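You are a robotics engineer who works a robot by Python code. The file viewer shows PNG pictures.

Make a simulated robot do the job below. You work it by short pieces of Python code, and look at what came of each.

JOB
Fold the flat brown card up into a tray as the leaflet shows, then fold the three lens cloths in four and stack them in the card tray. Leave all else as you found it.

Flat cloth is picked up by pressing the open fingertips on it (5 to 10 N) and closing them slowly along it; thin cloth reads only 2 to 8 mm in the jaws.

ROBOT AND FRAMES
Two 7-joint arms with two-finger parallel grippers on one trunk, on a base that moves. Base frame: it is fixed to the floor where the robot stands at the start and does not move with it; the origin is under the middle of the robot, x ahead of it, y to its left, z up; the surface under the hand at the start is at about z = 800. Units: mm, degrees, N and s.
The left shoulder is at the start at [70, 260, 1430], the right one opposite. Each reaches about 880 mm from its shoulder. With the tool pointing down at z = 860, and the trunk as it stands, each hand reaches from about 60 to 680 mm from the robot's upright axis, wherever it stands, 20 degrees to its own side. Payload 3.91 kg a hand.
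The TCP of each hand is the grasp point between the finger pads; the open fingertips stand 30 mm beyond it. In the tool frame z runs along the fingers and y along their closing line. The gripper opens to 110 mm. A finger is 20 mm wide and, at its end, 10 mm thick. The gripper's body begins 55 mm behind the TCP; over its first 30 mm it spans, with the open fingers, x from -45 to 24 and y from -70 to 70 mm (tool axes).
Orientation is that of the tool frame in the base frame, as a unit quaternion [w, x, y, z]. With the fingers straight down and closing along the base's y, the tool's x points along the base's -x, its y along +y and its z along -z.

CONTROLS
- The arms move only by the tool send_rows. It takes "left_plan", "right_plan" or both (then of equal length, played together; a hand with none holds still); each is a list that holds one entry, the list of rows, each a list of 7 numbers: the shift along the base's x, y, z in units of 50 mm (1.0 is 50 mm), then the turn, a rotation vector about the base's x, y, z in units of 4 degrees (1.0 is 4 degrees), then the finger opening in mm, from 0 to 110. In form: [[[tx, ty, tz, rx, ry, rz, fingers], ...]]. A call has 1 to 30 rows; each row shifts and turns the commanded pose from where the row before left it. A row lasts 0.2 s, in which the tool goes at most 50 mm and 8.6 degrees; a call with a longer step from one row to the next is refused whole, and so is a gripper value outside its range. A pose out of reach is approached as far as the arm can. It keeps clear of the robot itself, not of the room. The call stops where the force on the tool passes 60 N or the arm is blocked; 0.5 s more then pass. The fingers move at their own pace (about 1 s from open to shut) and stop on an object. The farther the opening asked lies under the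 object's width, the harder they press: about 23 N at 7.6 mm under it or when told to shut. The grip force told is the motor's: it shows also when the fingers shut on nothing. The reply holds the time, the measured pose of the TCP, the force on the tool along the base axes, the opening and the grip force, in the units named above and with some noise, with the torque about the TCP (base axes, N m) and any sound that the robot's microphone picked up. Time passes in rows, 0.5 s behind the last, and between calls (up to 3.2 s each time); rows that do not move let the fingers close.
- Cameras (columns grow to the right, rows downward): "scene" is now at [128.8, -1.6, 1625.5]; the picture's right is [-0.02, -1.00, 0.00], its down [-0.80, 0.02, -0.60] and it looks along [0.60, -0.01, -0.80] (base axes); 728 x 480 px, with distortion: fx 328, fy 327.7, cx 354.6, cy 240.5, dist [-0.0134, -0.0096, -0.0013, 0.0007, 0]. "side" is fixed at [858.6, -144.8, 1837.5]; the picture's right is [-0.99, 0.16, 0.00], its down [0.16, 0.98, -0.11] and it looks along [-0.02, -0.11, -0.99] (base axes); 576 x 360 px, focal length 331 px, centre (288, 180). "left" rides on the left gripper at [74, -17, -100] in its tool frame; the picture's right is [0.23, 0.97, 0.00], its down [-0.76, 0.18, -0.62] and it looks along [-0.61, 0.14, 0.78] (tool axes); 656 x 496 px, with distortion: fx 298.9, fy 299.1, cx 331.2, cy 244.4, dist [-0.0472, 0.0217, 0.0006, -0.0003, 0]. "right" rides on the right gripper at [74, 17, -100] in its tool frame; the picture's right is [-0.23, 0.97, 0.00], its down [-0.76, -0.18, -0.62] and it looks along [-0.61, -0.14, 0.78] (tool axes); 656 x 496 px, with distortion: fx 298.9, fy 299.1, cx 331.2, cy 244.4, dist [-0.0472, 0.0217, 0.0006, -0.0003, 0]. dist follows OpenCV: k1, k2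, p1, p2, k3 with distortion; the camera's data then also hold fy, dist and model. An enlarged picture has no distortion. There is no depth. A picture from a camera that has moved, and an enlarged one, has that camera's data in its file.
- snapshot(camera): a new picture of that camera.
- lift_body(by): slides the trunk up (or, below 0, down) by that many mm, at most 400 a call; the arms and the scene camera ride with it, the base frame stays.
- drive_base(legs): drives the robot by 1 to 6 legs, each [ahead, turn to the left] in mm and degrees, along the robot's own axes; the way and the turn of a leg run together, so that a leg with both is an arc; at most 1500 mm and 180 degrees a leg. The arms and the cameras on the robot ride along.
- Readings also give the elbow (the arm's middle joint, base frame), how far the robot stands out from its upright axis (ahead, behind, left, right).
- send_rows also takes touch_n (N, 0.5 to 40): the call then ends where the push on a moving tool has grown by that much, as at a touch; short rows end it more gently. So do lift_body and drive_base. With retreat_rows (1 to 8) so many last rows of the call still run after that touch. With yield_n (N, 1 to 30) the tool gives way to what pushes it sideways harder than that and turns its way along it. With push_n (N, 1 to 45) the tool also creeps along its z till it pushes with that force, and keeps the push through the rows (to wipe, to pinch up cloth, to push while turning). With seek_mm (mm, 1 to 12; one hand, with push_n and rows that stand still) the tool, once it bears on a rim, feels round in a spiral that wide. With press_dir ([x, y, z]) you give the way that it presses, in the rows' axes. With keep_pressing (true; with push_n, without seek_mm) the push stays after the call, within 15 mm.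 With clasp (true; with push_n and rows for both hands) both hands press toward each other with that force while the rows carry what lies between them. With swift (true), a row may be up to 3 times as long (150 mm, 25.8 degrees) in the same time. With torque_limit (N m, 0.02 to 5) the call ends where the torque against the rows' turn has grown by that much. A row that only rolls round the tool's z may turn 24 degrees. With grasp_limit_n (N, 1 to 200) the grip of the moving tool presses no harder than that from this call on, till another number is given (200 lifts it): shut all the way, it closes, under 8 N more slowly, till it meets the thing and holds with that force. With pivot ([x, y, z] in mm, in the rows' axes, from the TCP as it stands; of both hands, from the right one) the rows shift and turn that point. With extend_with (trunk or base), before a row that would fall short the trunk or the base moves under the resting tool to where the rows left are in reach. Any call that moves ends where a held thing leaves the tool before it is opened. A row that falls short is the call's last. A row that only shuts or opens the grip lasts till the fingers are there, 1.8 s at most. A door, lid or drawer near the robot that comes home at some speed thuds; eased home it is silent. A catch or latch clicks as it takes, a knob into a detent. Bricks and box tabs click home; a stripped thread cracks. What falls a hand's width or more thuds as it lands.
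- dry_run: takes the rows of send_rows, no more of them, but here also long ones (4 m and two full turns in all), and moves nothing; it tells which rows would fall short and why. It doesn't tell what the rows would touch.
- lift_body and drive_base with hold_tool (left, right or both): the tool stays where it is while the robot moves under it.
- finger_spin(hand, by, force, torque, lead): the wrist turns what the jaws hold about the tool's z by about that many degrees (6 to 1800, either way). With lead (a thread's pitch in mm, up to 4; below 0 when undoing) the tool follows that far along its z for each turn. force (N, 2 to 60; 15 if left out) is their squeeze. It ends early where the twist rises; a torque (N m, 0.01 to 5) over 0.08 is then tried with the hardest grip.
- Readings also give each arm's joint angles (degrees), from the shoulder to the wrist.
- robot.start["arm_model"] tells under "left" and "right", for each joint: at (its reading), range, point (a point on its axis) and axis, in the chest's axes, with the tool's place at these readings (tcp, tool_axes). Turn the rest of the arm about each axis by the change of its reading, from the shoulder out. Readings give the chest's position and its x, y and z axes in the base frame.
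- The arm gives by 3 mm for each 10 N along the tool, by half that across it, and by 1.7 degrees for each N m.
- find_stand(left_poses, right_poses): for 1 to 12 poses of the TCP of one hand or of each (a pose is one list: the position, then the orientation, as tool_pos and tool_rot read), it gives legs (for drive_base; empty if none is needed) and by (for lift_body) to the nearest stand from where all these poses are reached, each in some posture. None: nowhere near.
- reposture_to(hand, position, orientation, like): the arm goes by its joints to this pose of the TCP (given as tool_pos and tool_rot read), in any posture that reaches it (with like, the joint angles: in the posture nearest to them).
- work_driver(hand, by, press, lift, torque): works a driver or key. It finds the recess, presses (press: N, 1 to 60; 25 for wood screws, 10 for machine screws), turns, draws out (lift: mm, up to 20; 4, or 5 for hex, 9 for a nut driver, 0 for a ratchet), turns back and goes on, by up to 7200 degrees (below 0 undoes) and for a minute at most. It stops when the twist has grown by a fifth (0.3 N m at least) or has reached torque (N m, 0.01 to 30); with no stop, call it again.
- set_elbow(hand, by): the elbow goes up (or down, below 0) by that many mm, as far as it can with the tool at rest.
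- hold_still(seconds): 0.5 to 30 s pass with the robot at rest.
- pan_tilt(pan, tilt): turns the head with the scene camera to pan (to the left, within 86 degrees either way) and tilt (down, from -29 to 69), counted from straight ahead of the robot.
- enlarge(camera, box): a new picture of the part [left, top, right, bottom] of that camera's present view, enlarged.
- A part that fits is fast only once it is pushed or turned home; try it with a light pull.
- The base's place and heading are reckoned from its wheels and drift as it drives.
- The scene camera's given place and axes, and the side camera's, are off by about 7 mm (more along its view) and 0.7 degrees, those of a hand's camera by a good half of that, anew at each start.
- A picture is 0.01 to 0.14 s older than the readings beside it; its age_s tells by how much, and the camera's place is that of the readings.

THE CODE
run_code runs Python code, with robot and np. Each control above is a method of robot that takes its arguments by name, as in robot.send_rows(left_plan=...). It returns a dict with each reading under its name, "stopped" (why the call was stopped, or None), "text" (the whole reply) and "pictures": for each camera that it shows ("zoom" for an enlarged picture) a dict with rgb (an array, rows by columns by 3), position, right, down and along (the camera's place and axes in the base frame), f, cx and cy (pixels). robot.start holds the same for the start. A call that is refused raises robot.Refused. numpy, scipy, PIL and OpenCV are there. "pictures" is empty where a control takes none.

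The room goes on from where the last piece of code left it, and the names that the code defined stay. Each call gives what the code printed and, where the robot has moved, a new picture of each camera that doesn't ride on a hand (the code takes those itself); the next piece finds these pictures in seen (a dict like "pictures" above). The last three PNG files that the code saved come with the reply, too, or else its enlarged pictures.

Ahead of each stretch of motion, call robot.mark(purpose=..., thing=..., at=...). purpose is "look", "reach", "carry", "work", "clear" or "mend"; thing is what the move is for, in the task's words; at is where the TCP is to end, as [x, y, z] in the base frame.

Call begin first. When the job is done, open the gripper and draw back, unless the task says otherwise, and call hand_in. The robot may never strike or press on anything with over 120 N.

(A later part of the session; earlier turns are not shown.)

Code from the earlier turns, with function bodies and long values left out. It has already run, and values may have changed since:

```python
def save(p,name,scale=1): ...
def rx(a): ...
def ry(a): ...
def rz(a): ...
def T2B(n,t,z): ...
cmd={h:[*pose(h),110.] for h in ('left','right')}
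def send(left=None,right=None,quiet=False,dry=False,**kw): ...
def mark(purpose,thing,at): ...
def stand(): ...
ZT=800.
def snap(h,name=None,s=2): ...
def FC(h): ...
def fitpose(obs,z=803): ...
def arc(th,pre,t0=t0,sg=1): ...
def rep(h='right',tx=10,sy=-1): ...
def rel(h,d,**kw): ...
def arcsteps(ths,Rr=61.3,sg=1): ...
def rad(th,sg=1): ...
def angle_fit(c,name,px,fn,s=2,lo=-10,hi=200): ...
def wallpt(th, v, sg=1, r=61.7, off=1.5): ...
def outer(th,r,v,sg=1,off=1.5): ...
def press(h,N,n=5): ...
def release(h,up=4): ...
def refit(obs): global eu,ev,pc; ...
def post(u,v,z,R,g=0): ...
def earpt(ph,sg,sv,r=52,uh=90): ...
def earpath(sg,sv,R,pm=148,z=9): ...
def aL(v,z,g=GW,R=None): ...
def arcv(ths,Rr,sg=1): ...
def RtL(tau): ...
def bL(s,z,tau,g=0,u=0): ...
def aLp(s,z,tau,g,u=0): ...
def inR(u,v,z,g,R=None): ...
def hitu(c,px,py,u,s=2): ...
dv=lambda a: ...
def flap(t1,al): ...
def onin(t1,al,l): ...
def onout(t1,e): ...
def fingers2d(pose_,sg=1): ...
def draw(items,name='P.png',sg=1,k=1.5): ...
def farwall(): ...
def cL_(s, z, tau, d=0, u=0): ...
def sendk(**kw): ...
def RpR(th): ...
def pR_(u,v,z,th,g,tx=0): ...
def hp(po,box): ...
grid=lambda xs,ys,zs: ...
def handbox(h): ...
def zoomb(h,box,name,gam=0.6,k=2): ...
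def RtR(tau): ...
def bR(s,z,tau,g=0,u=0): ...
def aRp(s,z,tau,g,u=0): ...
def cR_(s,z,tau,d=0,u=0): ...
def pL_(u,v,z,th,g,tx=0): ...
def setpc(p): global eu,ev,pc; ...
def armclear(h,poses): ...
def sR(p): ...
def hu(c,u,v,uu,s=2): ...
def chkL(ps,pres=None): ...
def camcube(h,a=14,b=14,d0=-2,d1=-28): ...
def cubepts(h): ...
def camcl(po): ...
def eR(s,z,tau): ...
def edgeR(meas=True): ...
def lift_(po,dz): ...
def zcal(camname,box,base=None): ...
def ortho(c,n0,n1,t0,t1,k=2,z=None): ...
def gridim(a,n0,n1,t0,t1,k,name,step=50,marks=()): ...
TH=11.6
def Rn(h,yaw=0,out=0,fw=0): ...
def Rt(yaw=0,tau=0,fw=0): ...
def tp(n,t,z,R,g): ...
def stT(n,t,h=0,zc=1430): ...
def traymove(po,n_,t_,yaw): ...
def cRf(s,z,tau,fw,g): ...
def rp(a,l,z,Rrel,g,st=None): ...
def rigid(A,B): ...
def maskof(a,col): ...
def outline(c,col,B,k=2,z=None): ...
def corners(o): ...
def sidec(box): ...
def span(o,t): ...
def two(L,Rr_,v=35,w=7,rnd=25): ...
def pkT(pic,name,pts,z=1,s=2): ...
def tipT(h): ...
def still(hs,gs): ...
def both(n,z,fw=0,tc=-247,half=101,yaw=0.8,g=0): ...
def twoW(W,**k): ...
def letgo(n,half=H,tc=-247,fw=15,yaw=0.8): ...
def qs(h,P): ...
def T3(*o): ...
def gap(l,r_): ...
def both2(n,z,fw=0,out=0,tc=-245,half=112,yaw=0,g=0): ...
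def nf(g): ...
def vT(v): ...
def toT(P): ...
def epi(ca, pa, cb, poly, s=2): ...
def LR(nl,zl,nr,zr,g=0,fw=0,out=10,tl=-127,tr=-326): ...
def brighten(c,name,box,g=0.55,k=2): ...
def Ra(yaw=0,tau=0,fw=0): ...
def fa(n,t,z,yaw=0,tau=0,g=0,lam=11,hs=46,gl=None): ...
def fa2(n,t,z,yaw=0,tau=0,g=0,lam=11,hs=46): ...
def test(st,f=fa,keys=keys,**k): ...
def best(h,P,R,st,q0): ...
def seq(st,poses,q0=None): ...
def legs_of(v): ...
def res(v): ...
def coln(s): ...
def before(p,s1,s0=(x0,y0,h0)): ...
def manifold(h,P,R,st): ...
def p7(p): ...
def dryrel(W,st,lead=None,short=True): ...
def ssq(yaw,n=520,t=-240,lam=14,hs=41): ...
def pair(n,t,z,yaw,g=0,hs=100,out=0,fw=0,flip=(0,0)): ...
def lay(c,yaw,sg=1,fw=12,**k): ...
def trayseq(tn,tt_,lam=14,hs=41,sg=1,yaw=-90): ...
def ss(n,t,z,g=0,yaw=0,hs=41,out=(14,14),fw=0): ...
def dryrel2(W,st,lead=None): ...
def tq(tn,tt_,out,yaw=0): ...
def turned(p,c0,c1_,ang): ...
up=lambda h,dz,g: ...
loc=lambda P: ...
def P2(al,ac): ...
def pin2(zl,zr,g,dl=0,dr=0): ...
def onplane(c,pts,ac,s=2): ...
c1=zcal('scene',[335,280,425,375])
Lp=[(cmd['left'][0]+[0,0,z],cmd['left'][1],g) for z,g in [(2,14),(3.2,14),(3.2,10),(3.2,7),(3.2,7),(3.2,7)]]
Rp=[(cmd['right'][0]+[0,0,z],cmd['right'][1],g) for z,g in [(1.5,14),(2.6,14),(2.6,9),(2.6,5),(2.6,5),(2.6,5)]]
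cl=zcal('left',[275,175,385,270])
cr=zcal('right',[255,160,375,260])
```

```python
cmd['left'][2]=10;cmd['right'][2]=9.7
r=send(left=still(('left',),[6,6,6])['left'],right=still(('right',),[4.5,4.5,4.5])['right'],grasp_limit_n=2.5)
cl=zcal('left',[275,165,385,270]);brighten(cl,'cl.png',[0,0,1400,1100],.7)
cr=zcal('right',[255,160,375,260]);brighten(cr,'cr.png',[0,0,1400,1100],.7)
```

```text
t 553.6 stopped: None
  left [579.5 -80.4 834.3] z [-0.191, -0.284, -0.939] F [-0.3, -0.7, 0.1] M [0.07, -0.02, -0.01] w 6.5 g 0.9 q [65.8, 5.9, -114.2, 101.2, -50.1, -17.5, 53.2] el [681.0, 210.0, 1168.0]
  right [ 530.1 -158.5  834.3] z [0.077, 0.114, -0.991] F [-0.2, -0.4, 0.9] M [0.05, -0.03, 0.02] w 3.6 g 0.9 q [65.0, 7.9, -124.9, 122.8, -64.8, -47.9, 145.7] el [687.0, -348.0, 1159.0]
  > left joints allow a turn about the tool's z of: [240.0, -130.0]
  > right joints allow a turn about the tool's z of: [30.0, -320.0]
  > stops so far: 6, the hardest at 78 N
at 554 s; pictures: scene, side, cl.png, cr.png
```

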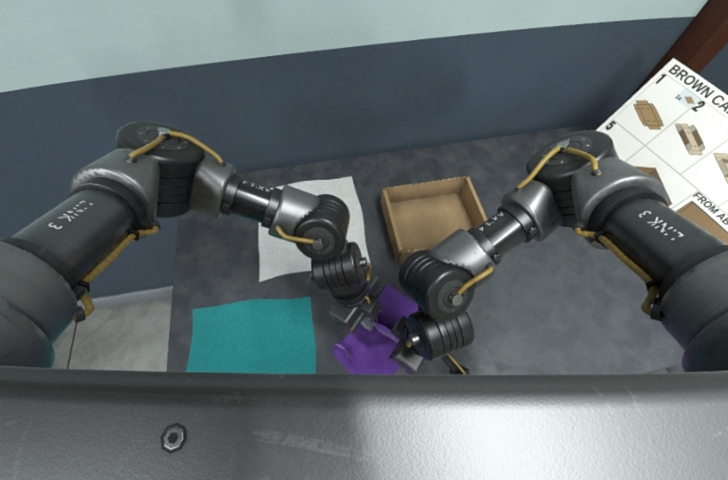

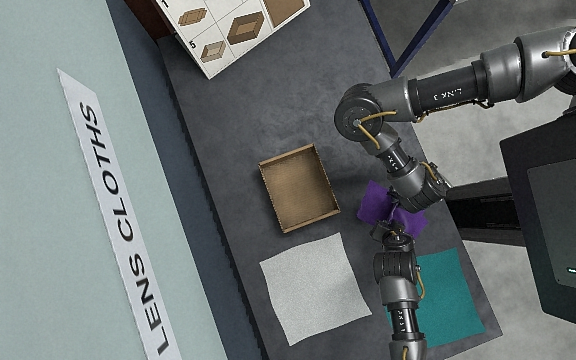

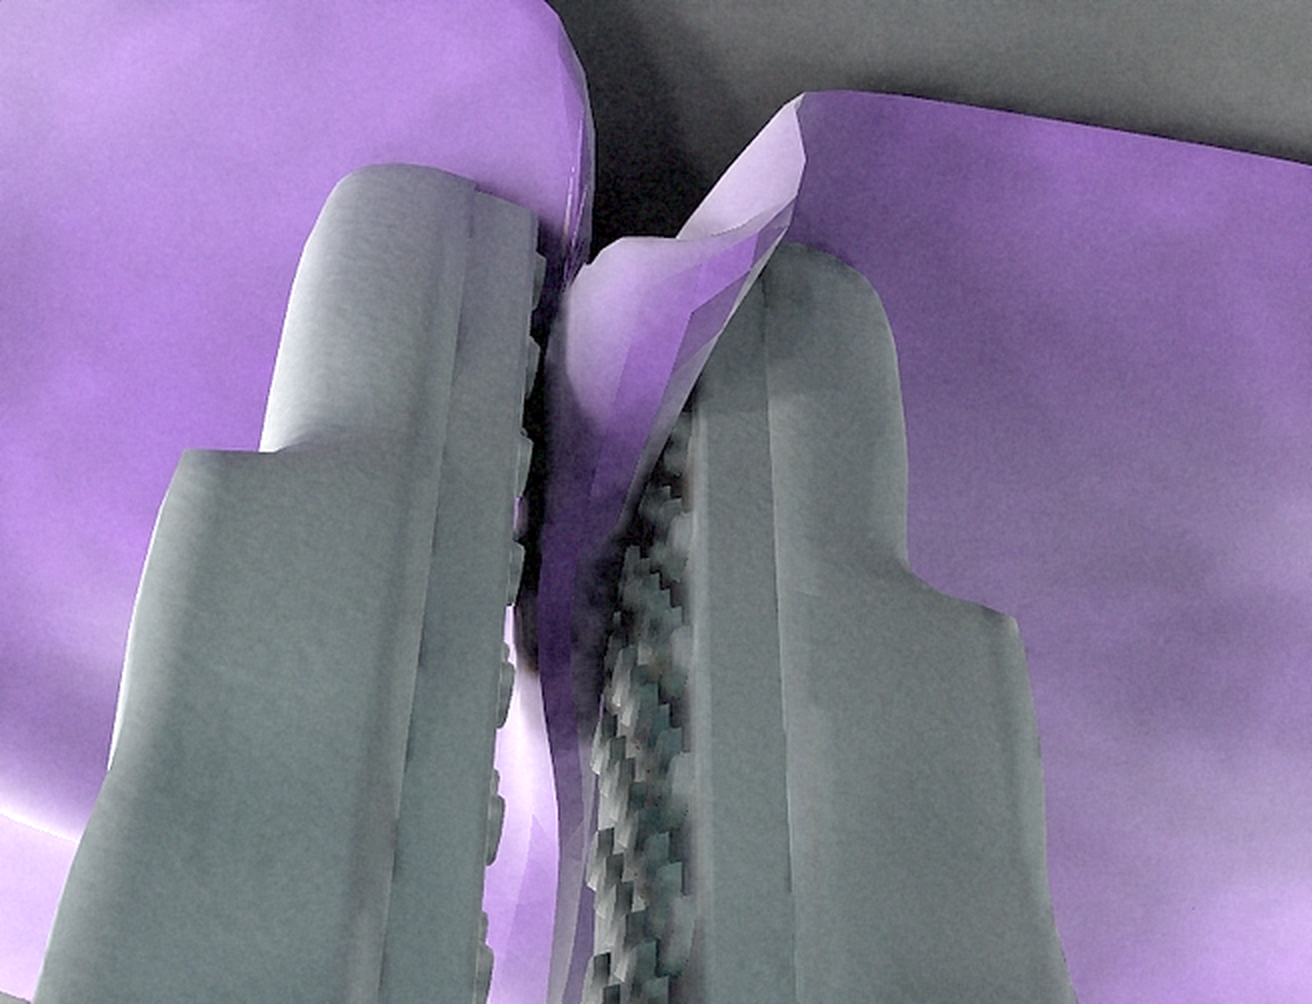

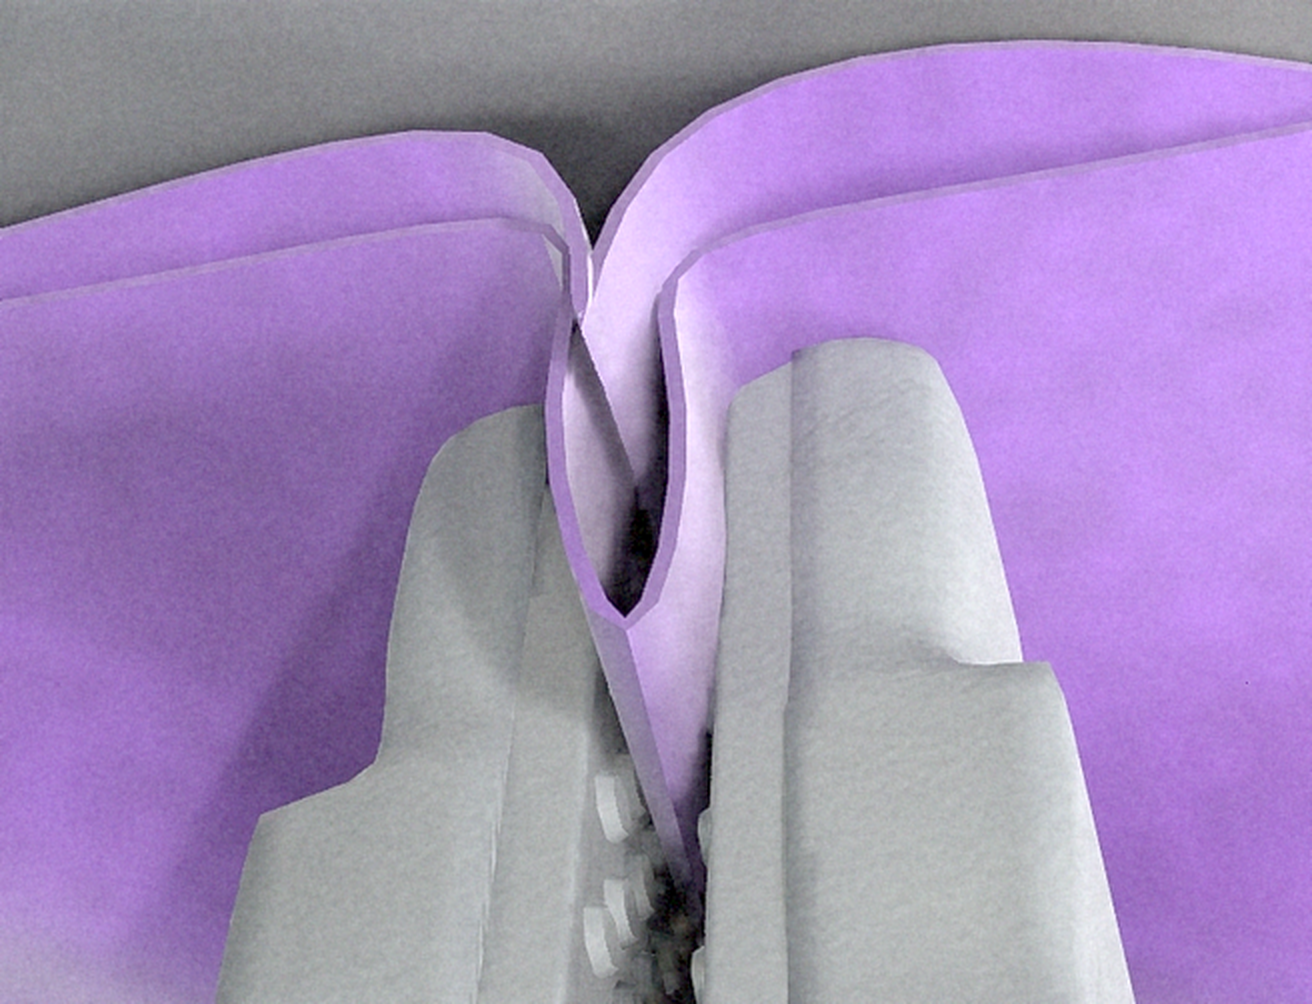

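```python
r=send(**still(('left','right'),[0,0,0]),grasp_limit_n=3)
cl=zcal('left',[275,165,385,270]);brighten(cl,'cl.png',[0,0,1400,1100],.7)
cr=zcal('right',[255,160,375,260]);brighten(cr,'cr.png',[0,0,1400,1100],.7)
```

```text
t 554.7 stopped: None
  left [578.9 -80.5 834.4] z [-0.191, -0.284, -0.939] F [-0.2, -0.5, 0.3] M [0.06, -0.04, 0.0] w 3.4 g 3.1 q [65.7, 5.9, -114.1, 101.3, -50.1, -17.6, 53.3] el [681.0, 210.0, 1167.0]
  right [ 530.3 -158.6  834.2] z [0.076, 0.116, -0.99] F [-0.2, -0.5, 1.2] M [0.07, -0.01, 0.02] w 3.4 g 2.8 q [65.0, 8.0, -124.9, 122.7, -64.7, -47.9, 145.6] el [687.0, -348.0, 1159.0]
  > left joints allow a turn about the tool's z of: [240.0, -130.0]
  > right joints allow a turn about the tool's z of: [30.0, -320.0]
  > stops so far: 6, the hardest at 78 N
at 555 s; pictures: scene, side, cl.png, cr.png
```

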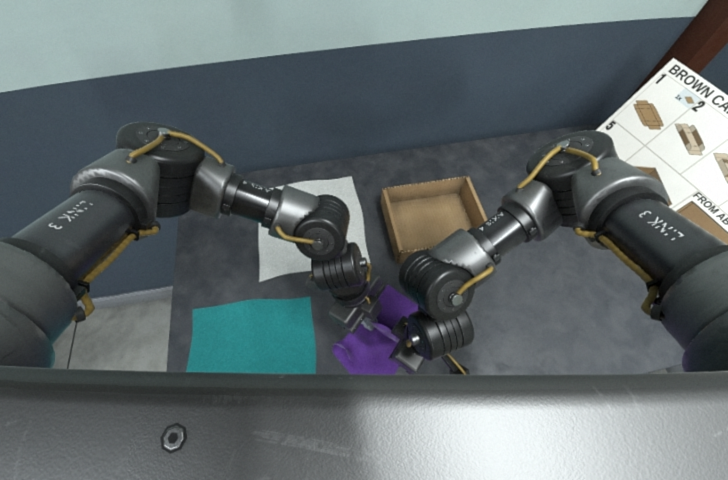

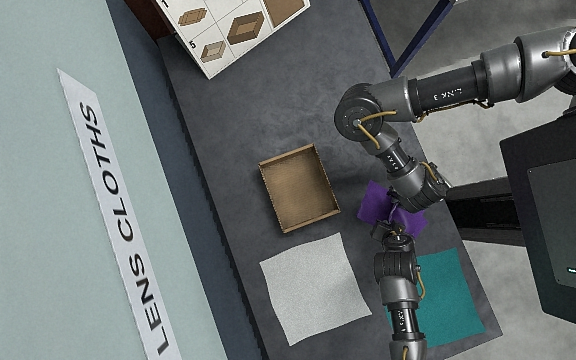

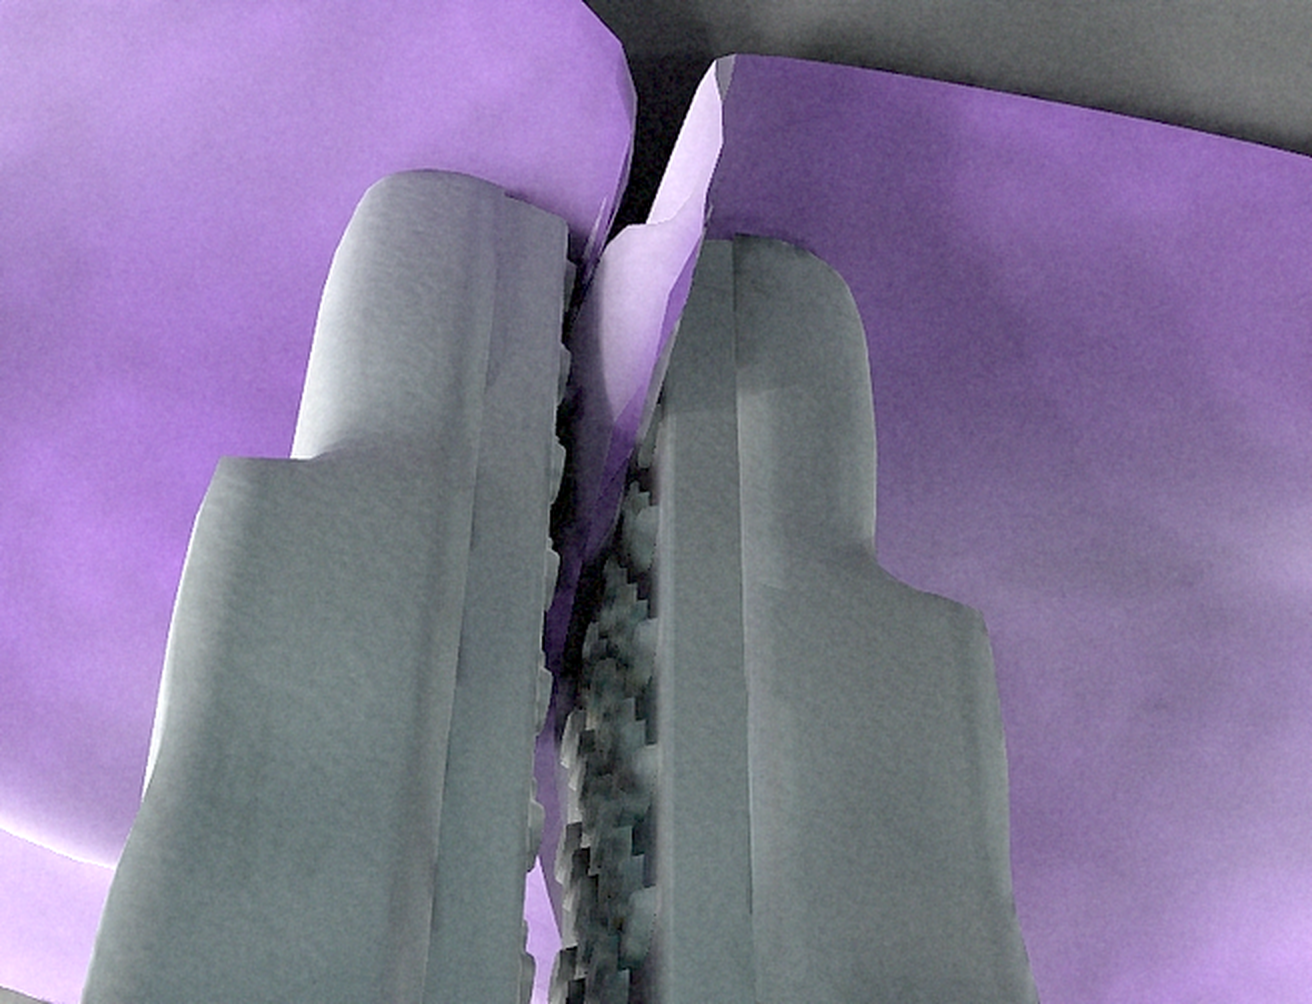

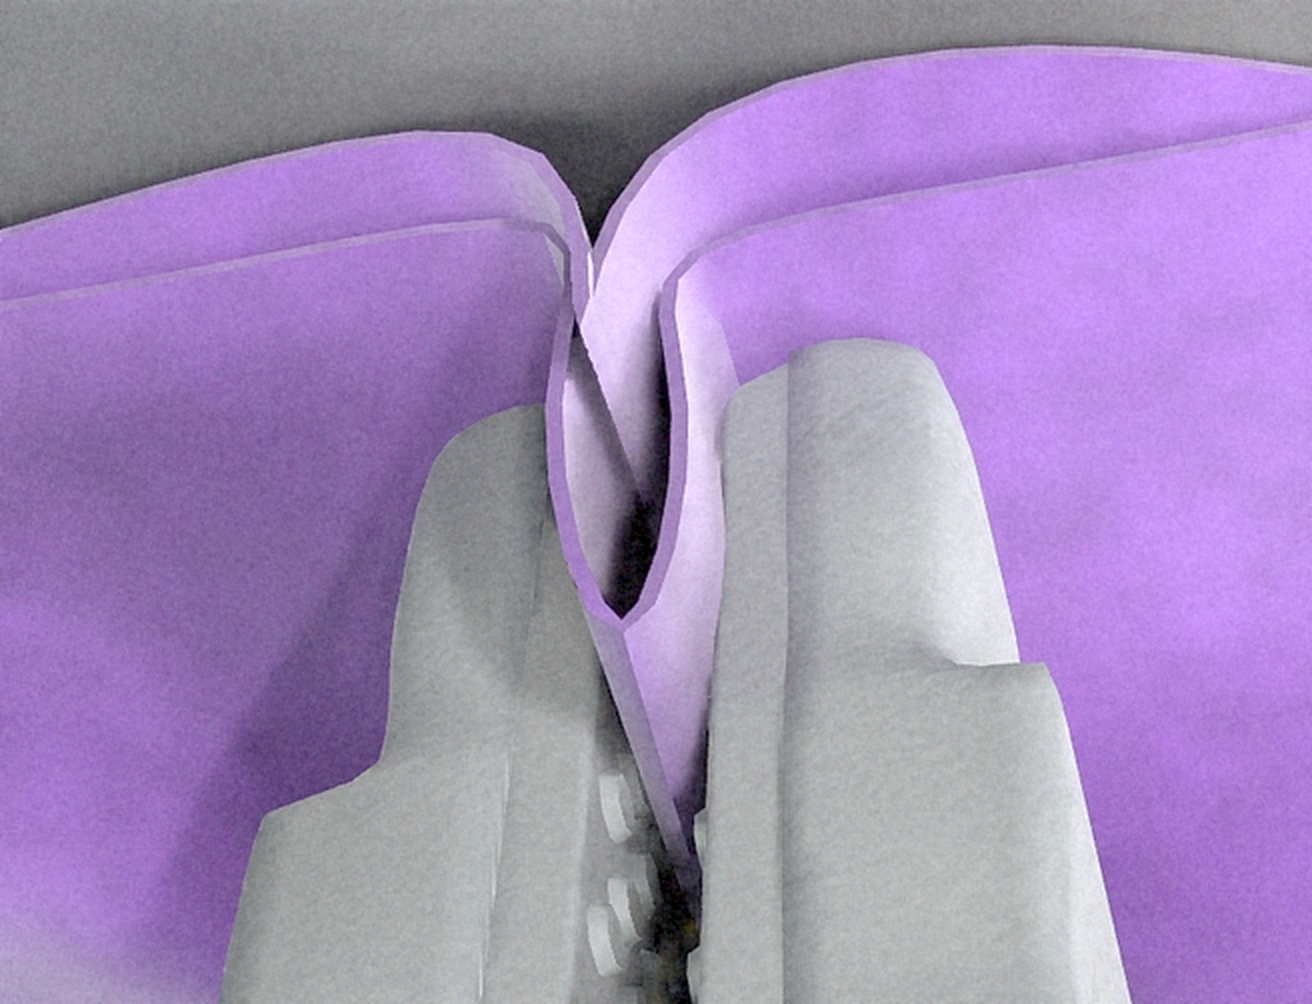

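```python
def mkrig(yaw0,shrink=1.5):
    a=(cmd['left'][0].copy(),cmd['left'][1].copy());b=(cmd['right'][0].copy(),cmd['right'][1].copy())
    ta=a[0]+a[1]@[0,0,30];tb=b[0]+b[1]@[0,0,30];mid=(ta+tb)/2;u=(ta-tb)/np.linalg.norm(ta-tb)
    M0=rz(TH+yaw0);loc_=[(M0.T@(p[0]-s*u*shrink/2-mid),M0.T@p[1]) for p,s in ((a,1),(b,-1))]
    def f(n,t,z,yaw=0,fw=0,g=0,roll=0):
        M=rz(TH+yaw)@ry(fw)@rx(roll);o=T2B(n,t,ZT+z);return tuple((o+M@p,M@R,g) for p,R in loc_)
    print('rig centre',toT(mid).round(1),'span',round(float(np.linalg.norm(ta-tb)),1));return f
for h in ('left','right'): cmd[h][2]=0
RG2=mkrig(-44.5)
W=[RG2(517,-231,40,-44.5),RG2(522,-234,95,-43),RG2(545,-250,150,-34)]
pl_=twoW(W,v=18,w=5,rnd=15)
d_=send(**pl_,dry=True)
if 'every row is in reach' in d_['text']:
    mark('work','purple lens cloth',W[-1][1][0])
    r=send(**pl_)
    cl=zcal('left',[200,40,460,280]);brighten(cl,'cl.png',[0,0,1400,1100],.7)
    cr=zcal('right',[190,40,450,280]);brighten(cr,'cr.png',[0,0,1400,1100],.7)
    c3=sidec([335,165,455,265]);save(c3,'c3.png',2)
```

```text
rig centre [ 517.  -230.7    5.4] span 78.1
every row is in reach
t 557.4 stopped: None
  left [602.3 -89.9 978.9] z [-0.137, -0.317, -0.938] F [0.1, -0.5, -0.4] M [0.06, 0.02, -0.02] w 3.4 g 2.9 q [81.2, 6.4, -103.6, 118.0, -60.5, -12.7, 82.4] el [714.0, 212.0, 1270.0]
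  right [ 568.9 -174.5  979.1] z [0.053, 0.129, -0.99] F [-0.4, 0.0, 1.0] M [-0.01, -0.05, 0.0] w 3.4 g 3.4 q [89.3, 8.6, -118.1, 142.3, -68.4, -29.6, 152.3] el [730.0, -350.0, 1316.0]
  > left joints allow a turn about the tool's z of: [260.0, -90.0]
  > right joints allow a turn about the tool's z of: [20.0, -320.0]
  > stops so far: 6, the hardest at 78 N
at 558 s; pictures: scene, side, cl.png, cr.png, c3.png
```

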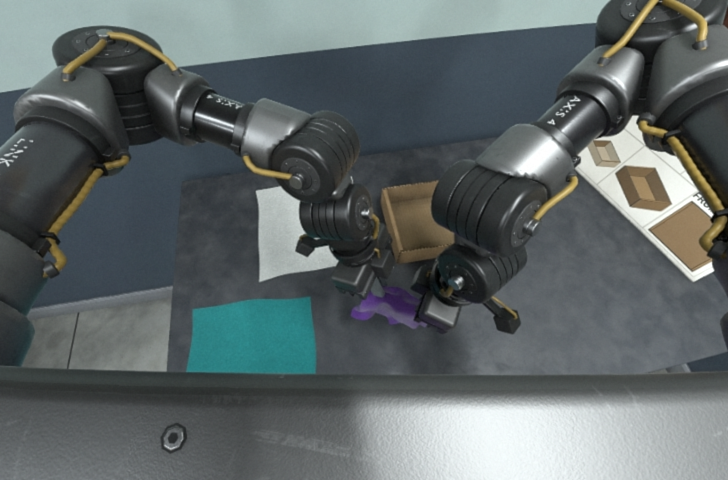

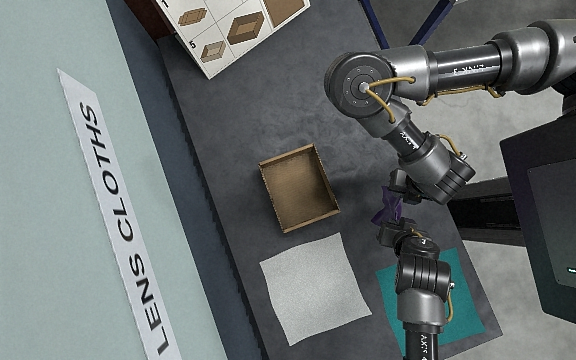

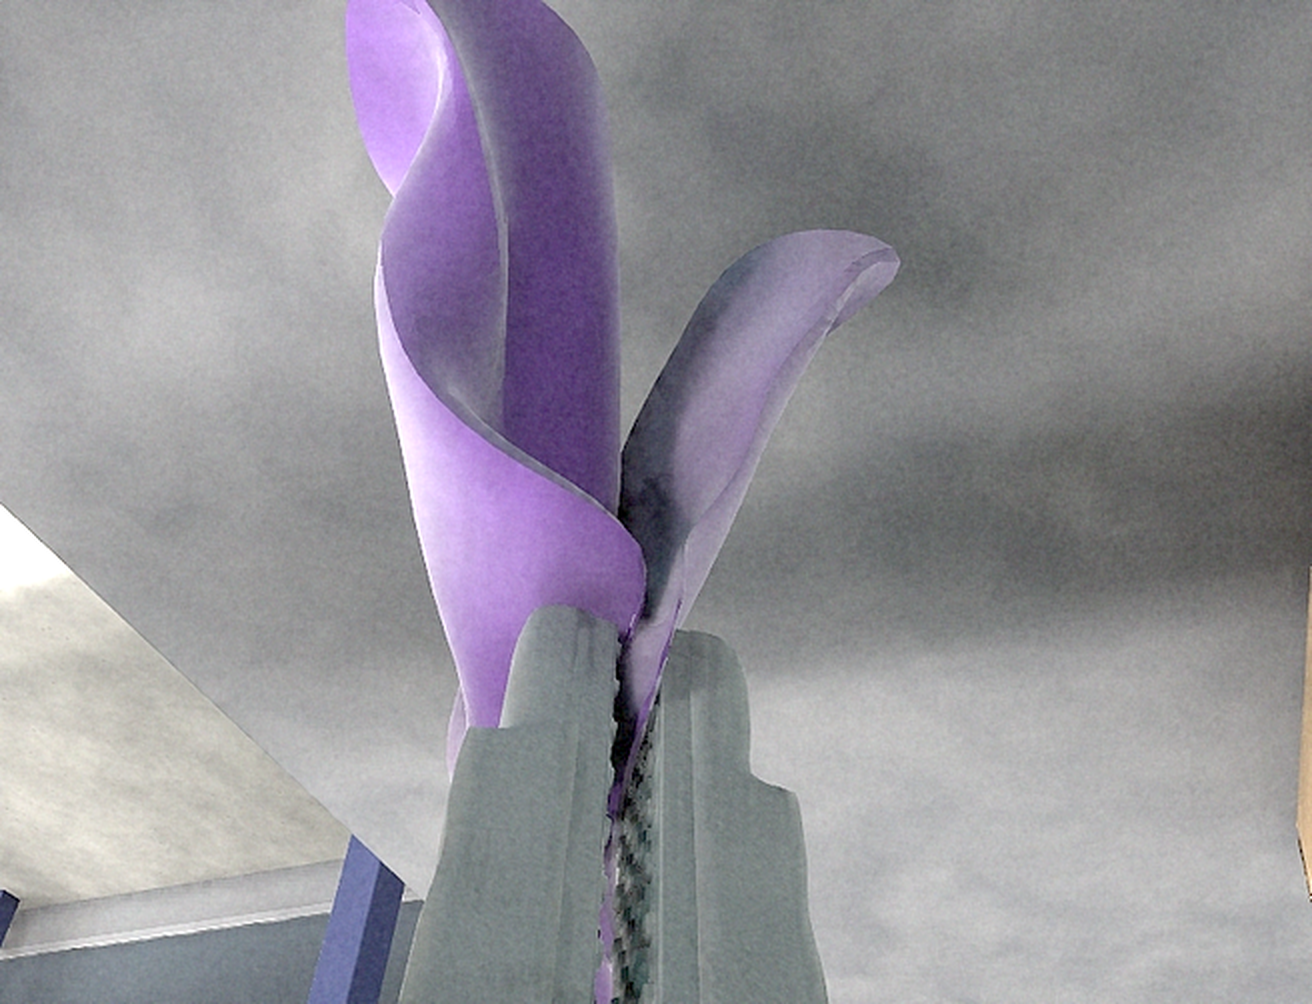

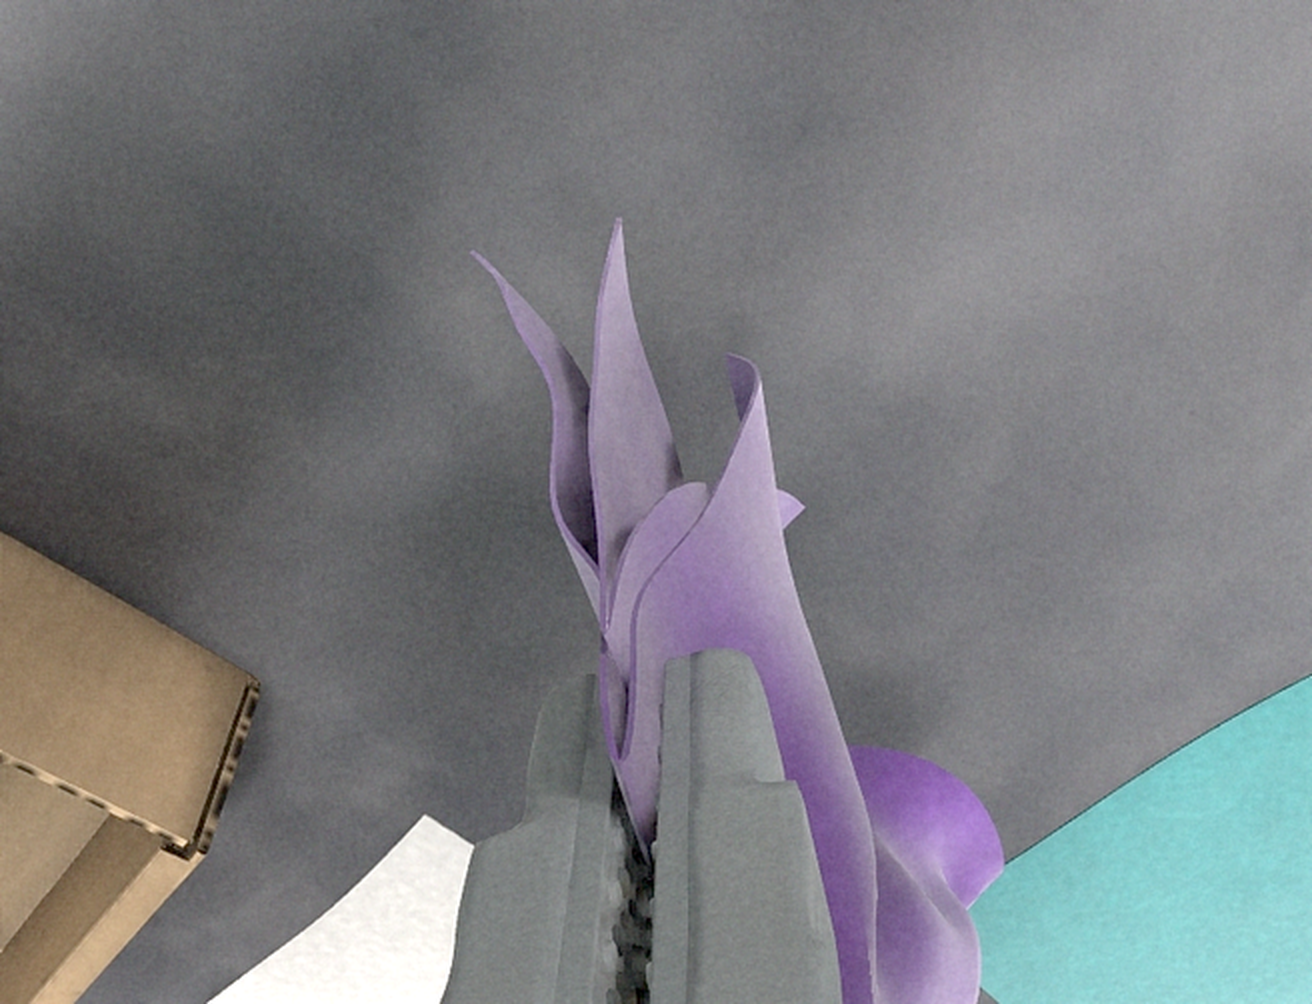

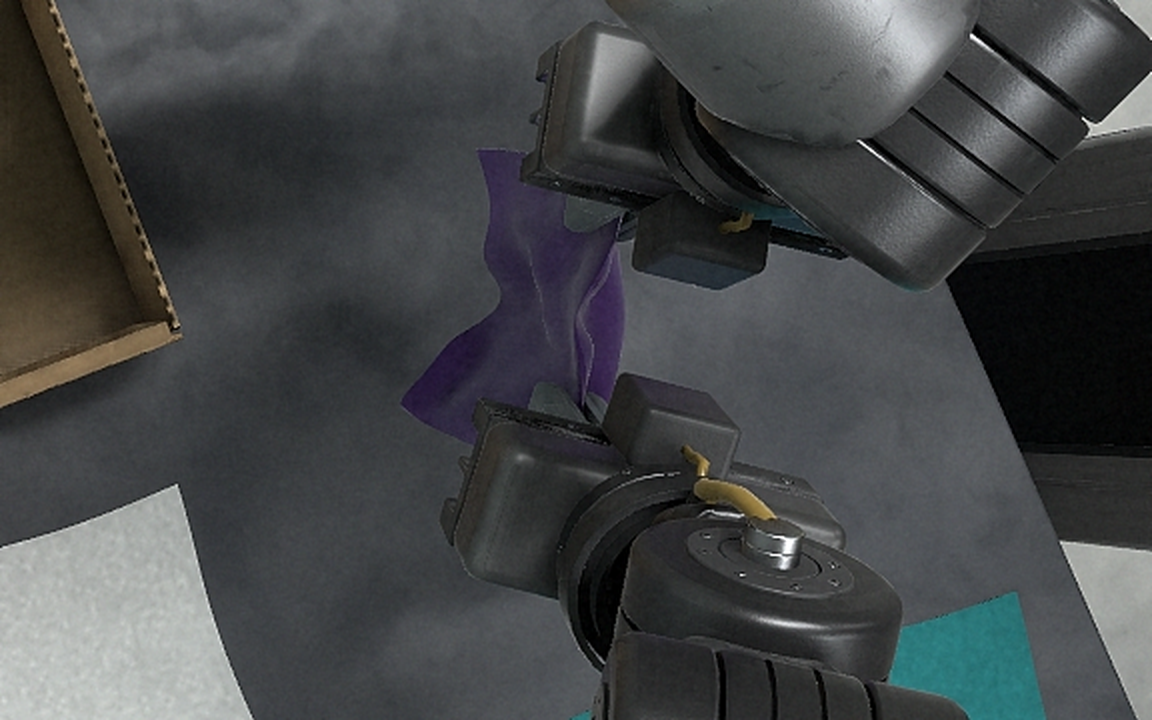

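```python
cl=zcal('left',[170,0,470,260]);brighten(cl,'cl.png',[0,0,1400,1100],.7)
cr=zcal('right',[220,60,460,330]);brighten(cr,'cr.png',[0,0,1400,1100],.7)
c1=zcal('scene',[340,270,440,345]);brighten(c1,'c1.png',[0,0,1500,1100],.7)
print(tipT('left'),tipT('right'))
```

```text
[ 566.  -217.7  150.7] [ 524.5 -281.9  149.4]
at 558 s; pictures: cl.png, cr.png, c1.png
```

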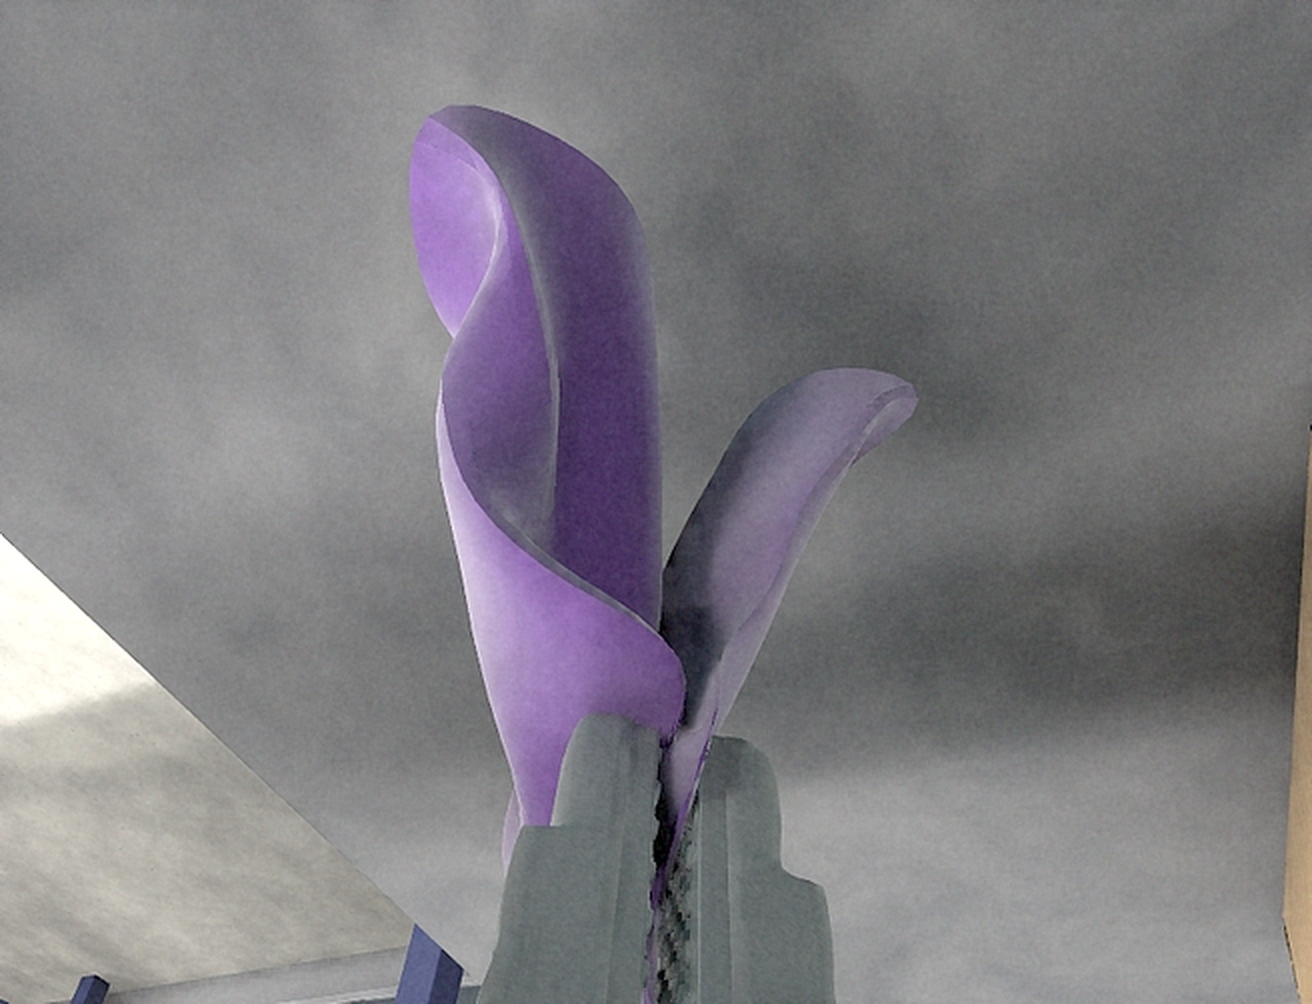

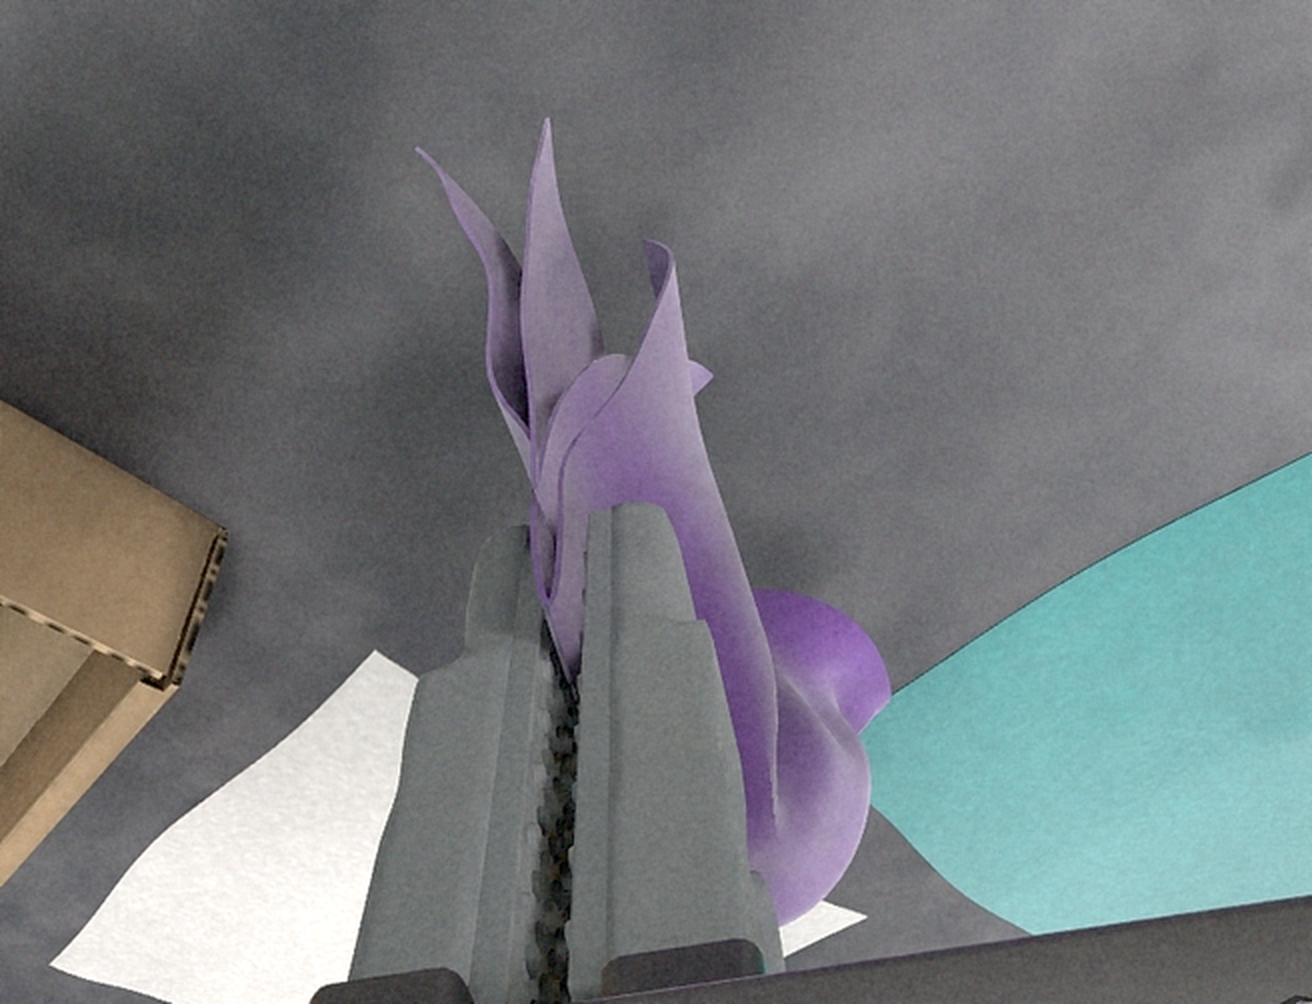

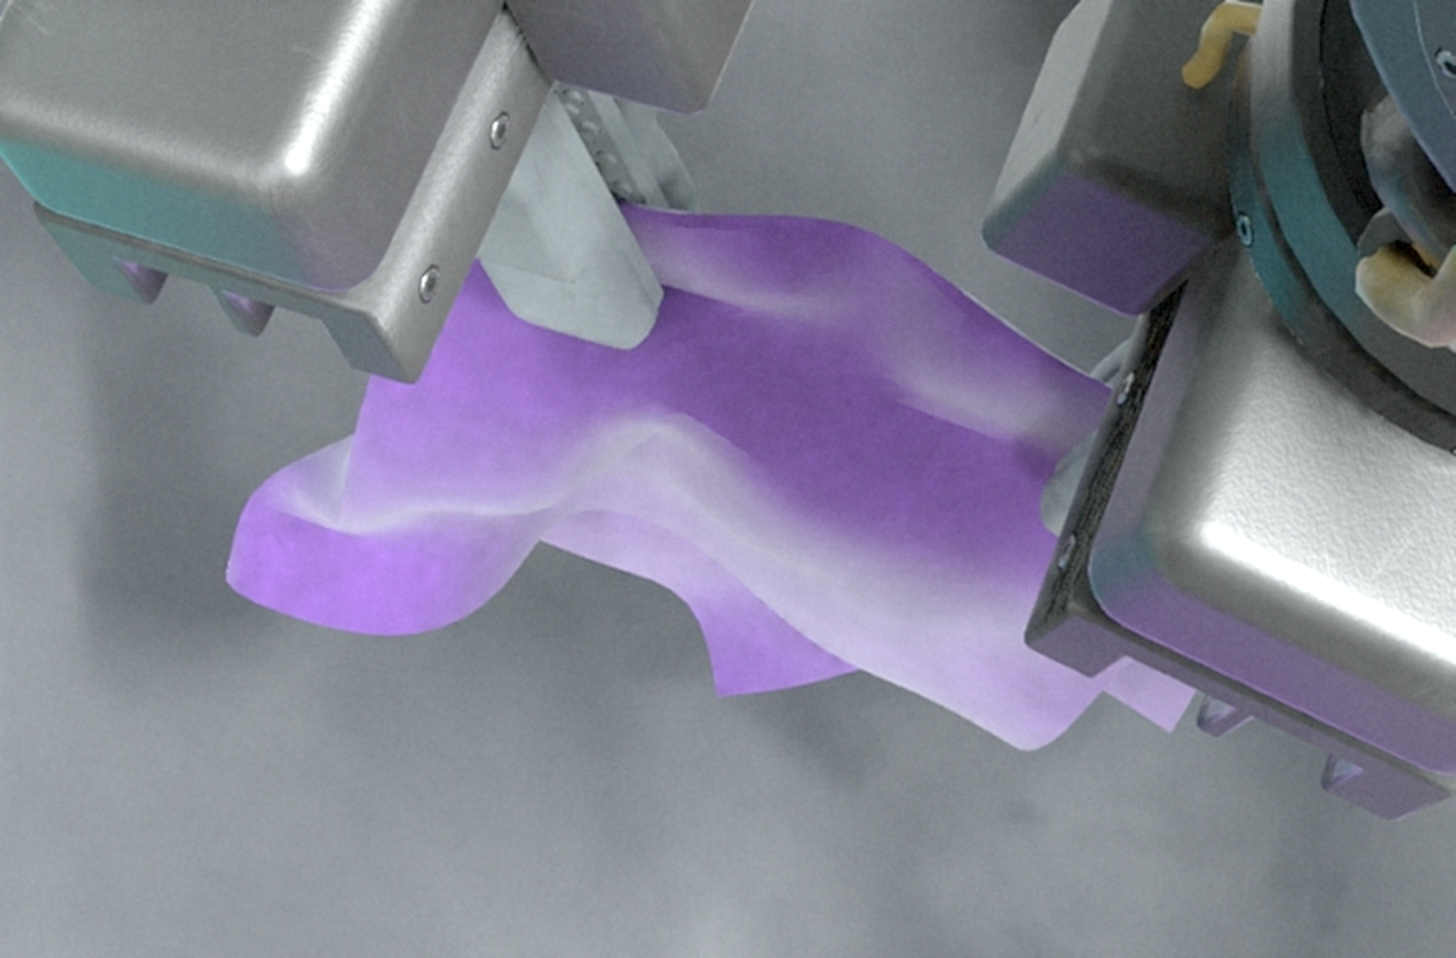

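```python
def rel(res,n0=545.2,t0=-249.8,z0=150,yaw=-34):
    P=np.array(res[0])-[n0,t0,z0];return (rz(-yaw)@P).round(0).tolist(),res[1]
print('(forward, left, up) from the middle between the fingertips')
print('near inner',rel(T3((c1,718,696,2),(cr,713,374,2))))
print('near outer bend',rel(T3((c1,1030,750,2),(cr,672,255,2))))
print('far inner',rel(T3((c1,1171,731,2),(cr,547,118,2))))
print('far outer',rel(T3((c3,479,150,2),(cr,416,149,2))))
print('far crease end',rel(T3((c3,402,405,2),(cl,915,395,2))))
print('lip',rel(T3((c1,228,575,2),(cl,430,118,2))),rel(T3((c1,420,634,2),(cr,880,665,2))))
```

```text
(forward, left, up) from the middle between the fingertips
near inner ([-20.0, 3.0, -113.0], [0.0, 0.0])
near outer bend ([-18.0, -43.0, -79.0], [0.3, 0.3])
far inner ([-0.0, -63.0, -100.0], [0.1, 0.1])
far outer ([24.0, -67.0, -94.0], [0.4, 0.4])
far crease end ([34.0, 43.0, -94.0], [0.2, 0.2])
lip ([-45.0, 77.0, -68.0], [0.2, 0.2]) ([-45.0, 46.0, -54.0], [0.8, 0.8])
at 558 s; pictures: none, as the robot has not moved
```

```python
TT=-390
W=[RG2(590,-330,145,-12),RG2(635,TT,125,0),RG2(700,TT,112,0),RG2(745,TT,58,0),RG2(775,TT,24,0),RG2(796,TT,11.5,0)]
pl_=twoW(W,v=17,w=5,rnd=14)
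print(len(pl_['left']))
d_=send(**pl_,dry=True)
LGo=[RG2(796+d,TT,z,0,g=g) for d,z,g in [(4,11.5,12),(10,11.5,26),(14,40,28),(14,85,30)]]
print(dryrel2(W+LGo,stand()[:3]+(1430,),lead=[]))
```

```text
25
every row is in reach
every row is in reach
at 558 s; pictures: scene, side
```

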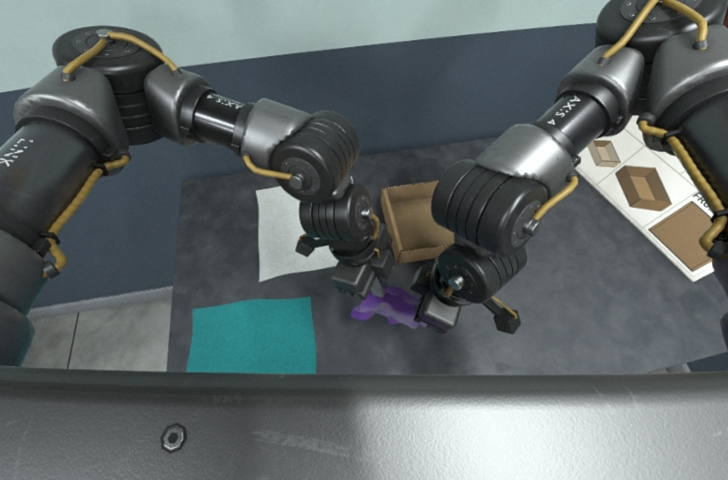

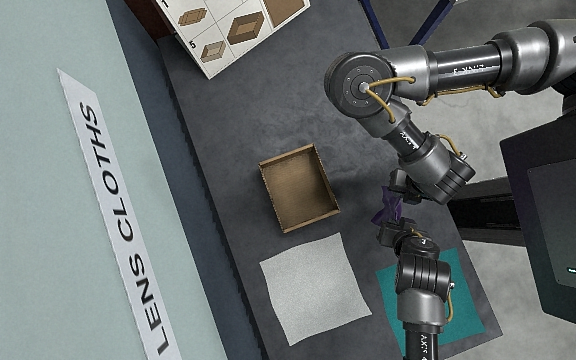

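```python
print(cmd)
print(tipT('left'), tipT('right'))
```

```text
{'left': [array([602.12, -90.18, 978.83]), array([[ 0.36,  0.92, -0.14],
       [ 0.87, -0.39, -0.32],
       [-0.34, -0.  , -0.94]]), 0.0], 'right': [array([ 568.56, -174.74,  979.06]), array([[-0.38, -0.92,  0.05],
       [-0.91,  0.39,  0.13],
       [-0.14, -0.  , -0.99]]), 0.0]}
[ 566.  -217.7  150.7] [ 524.5 -281.9  149.4]
at 558 s; pictures: none, as the robot has not moved
```

```python
send(**pl_,dry=True)
mark('carry','purple lens cloth',W[-1][1][0])
r=send(**pl_)
print(tipT('left'),tipT('right'))
pL=snap('left','L.png',2);pR=snap('right','R.png',2)
c=zcal('scene',[330,0,630,200]);save(c,'S.png',1)
```

```text
every row is in reach
t 563.2 stopped: None
  left [ 847.5 -174.7  840.4] z [0.066, -0.335, -0.94] F [-0.2, -0.2, 0.4] M [0.04, 0.0, -0.01] w 3.4 g 3.3 q [68.1, -18.6, -114.1, 30.6, -45.4, 11.5, 66.5] el [663.0, 51.0, 1194.0]
  right [ 867.5 -263.   839.8] z [-0.029, 0.135, -0.99] F [-0.5, -0.6, 1.1] M [0.08, -0.02, 0.01] w 3.4 g 2.7 q [76.6, 17.2, -118.9, 60.3, -50.3, 10.4, 38.4] el [709.0, -407.0, 1236.0]
  > left joints allow a turn about the tool's z of: [270.0, -170.0]
  > right joints allow a turn about the tool's z of: [160.0, -230.0]
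  > stops so far: 6, the hardest at 78 N
[ 795.  -351.8   12.2] [ 796.9 -427.9   10.1]
at 563 s; pictures: scene, side, L.png, R.png, S.png
```

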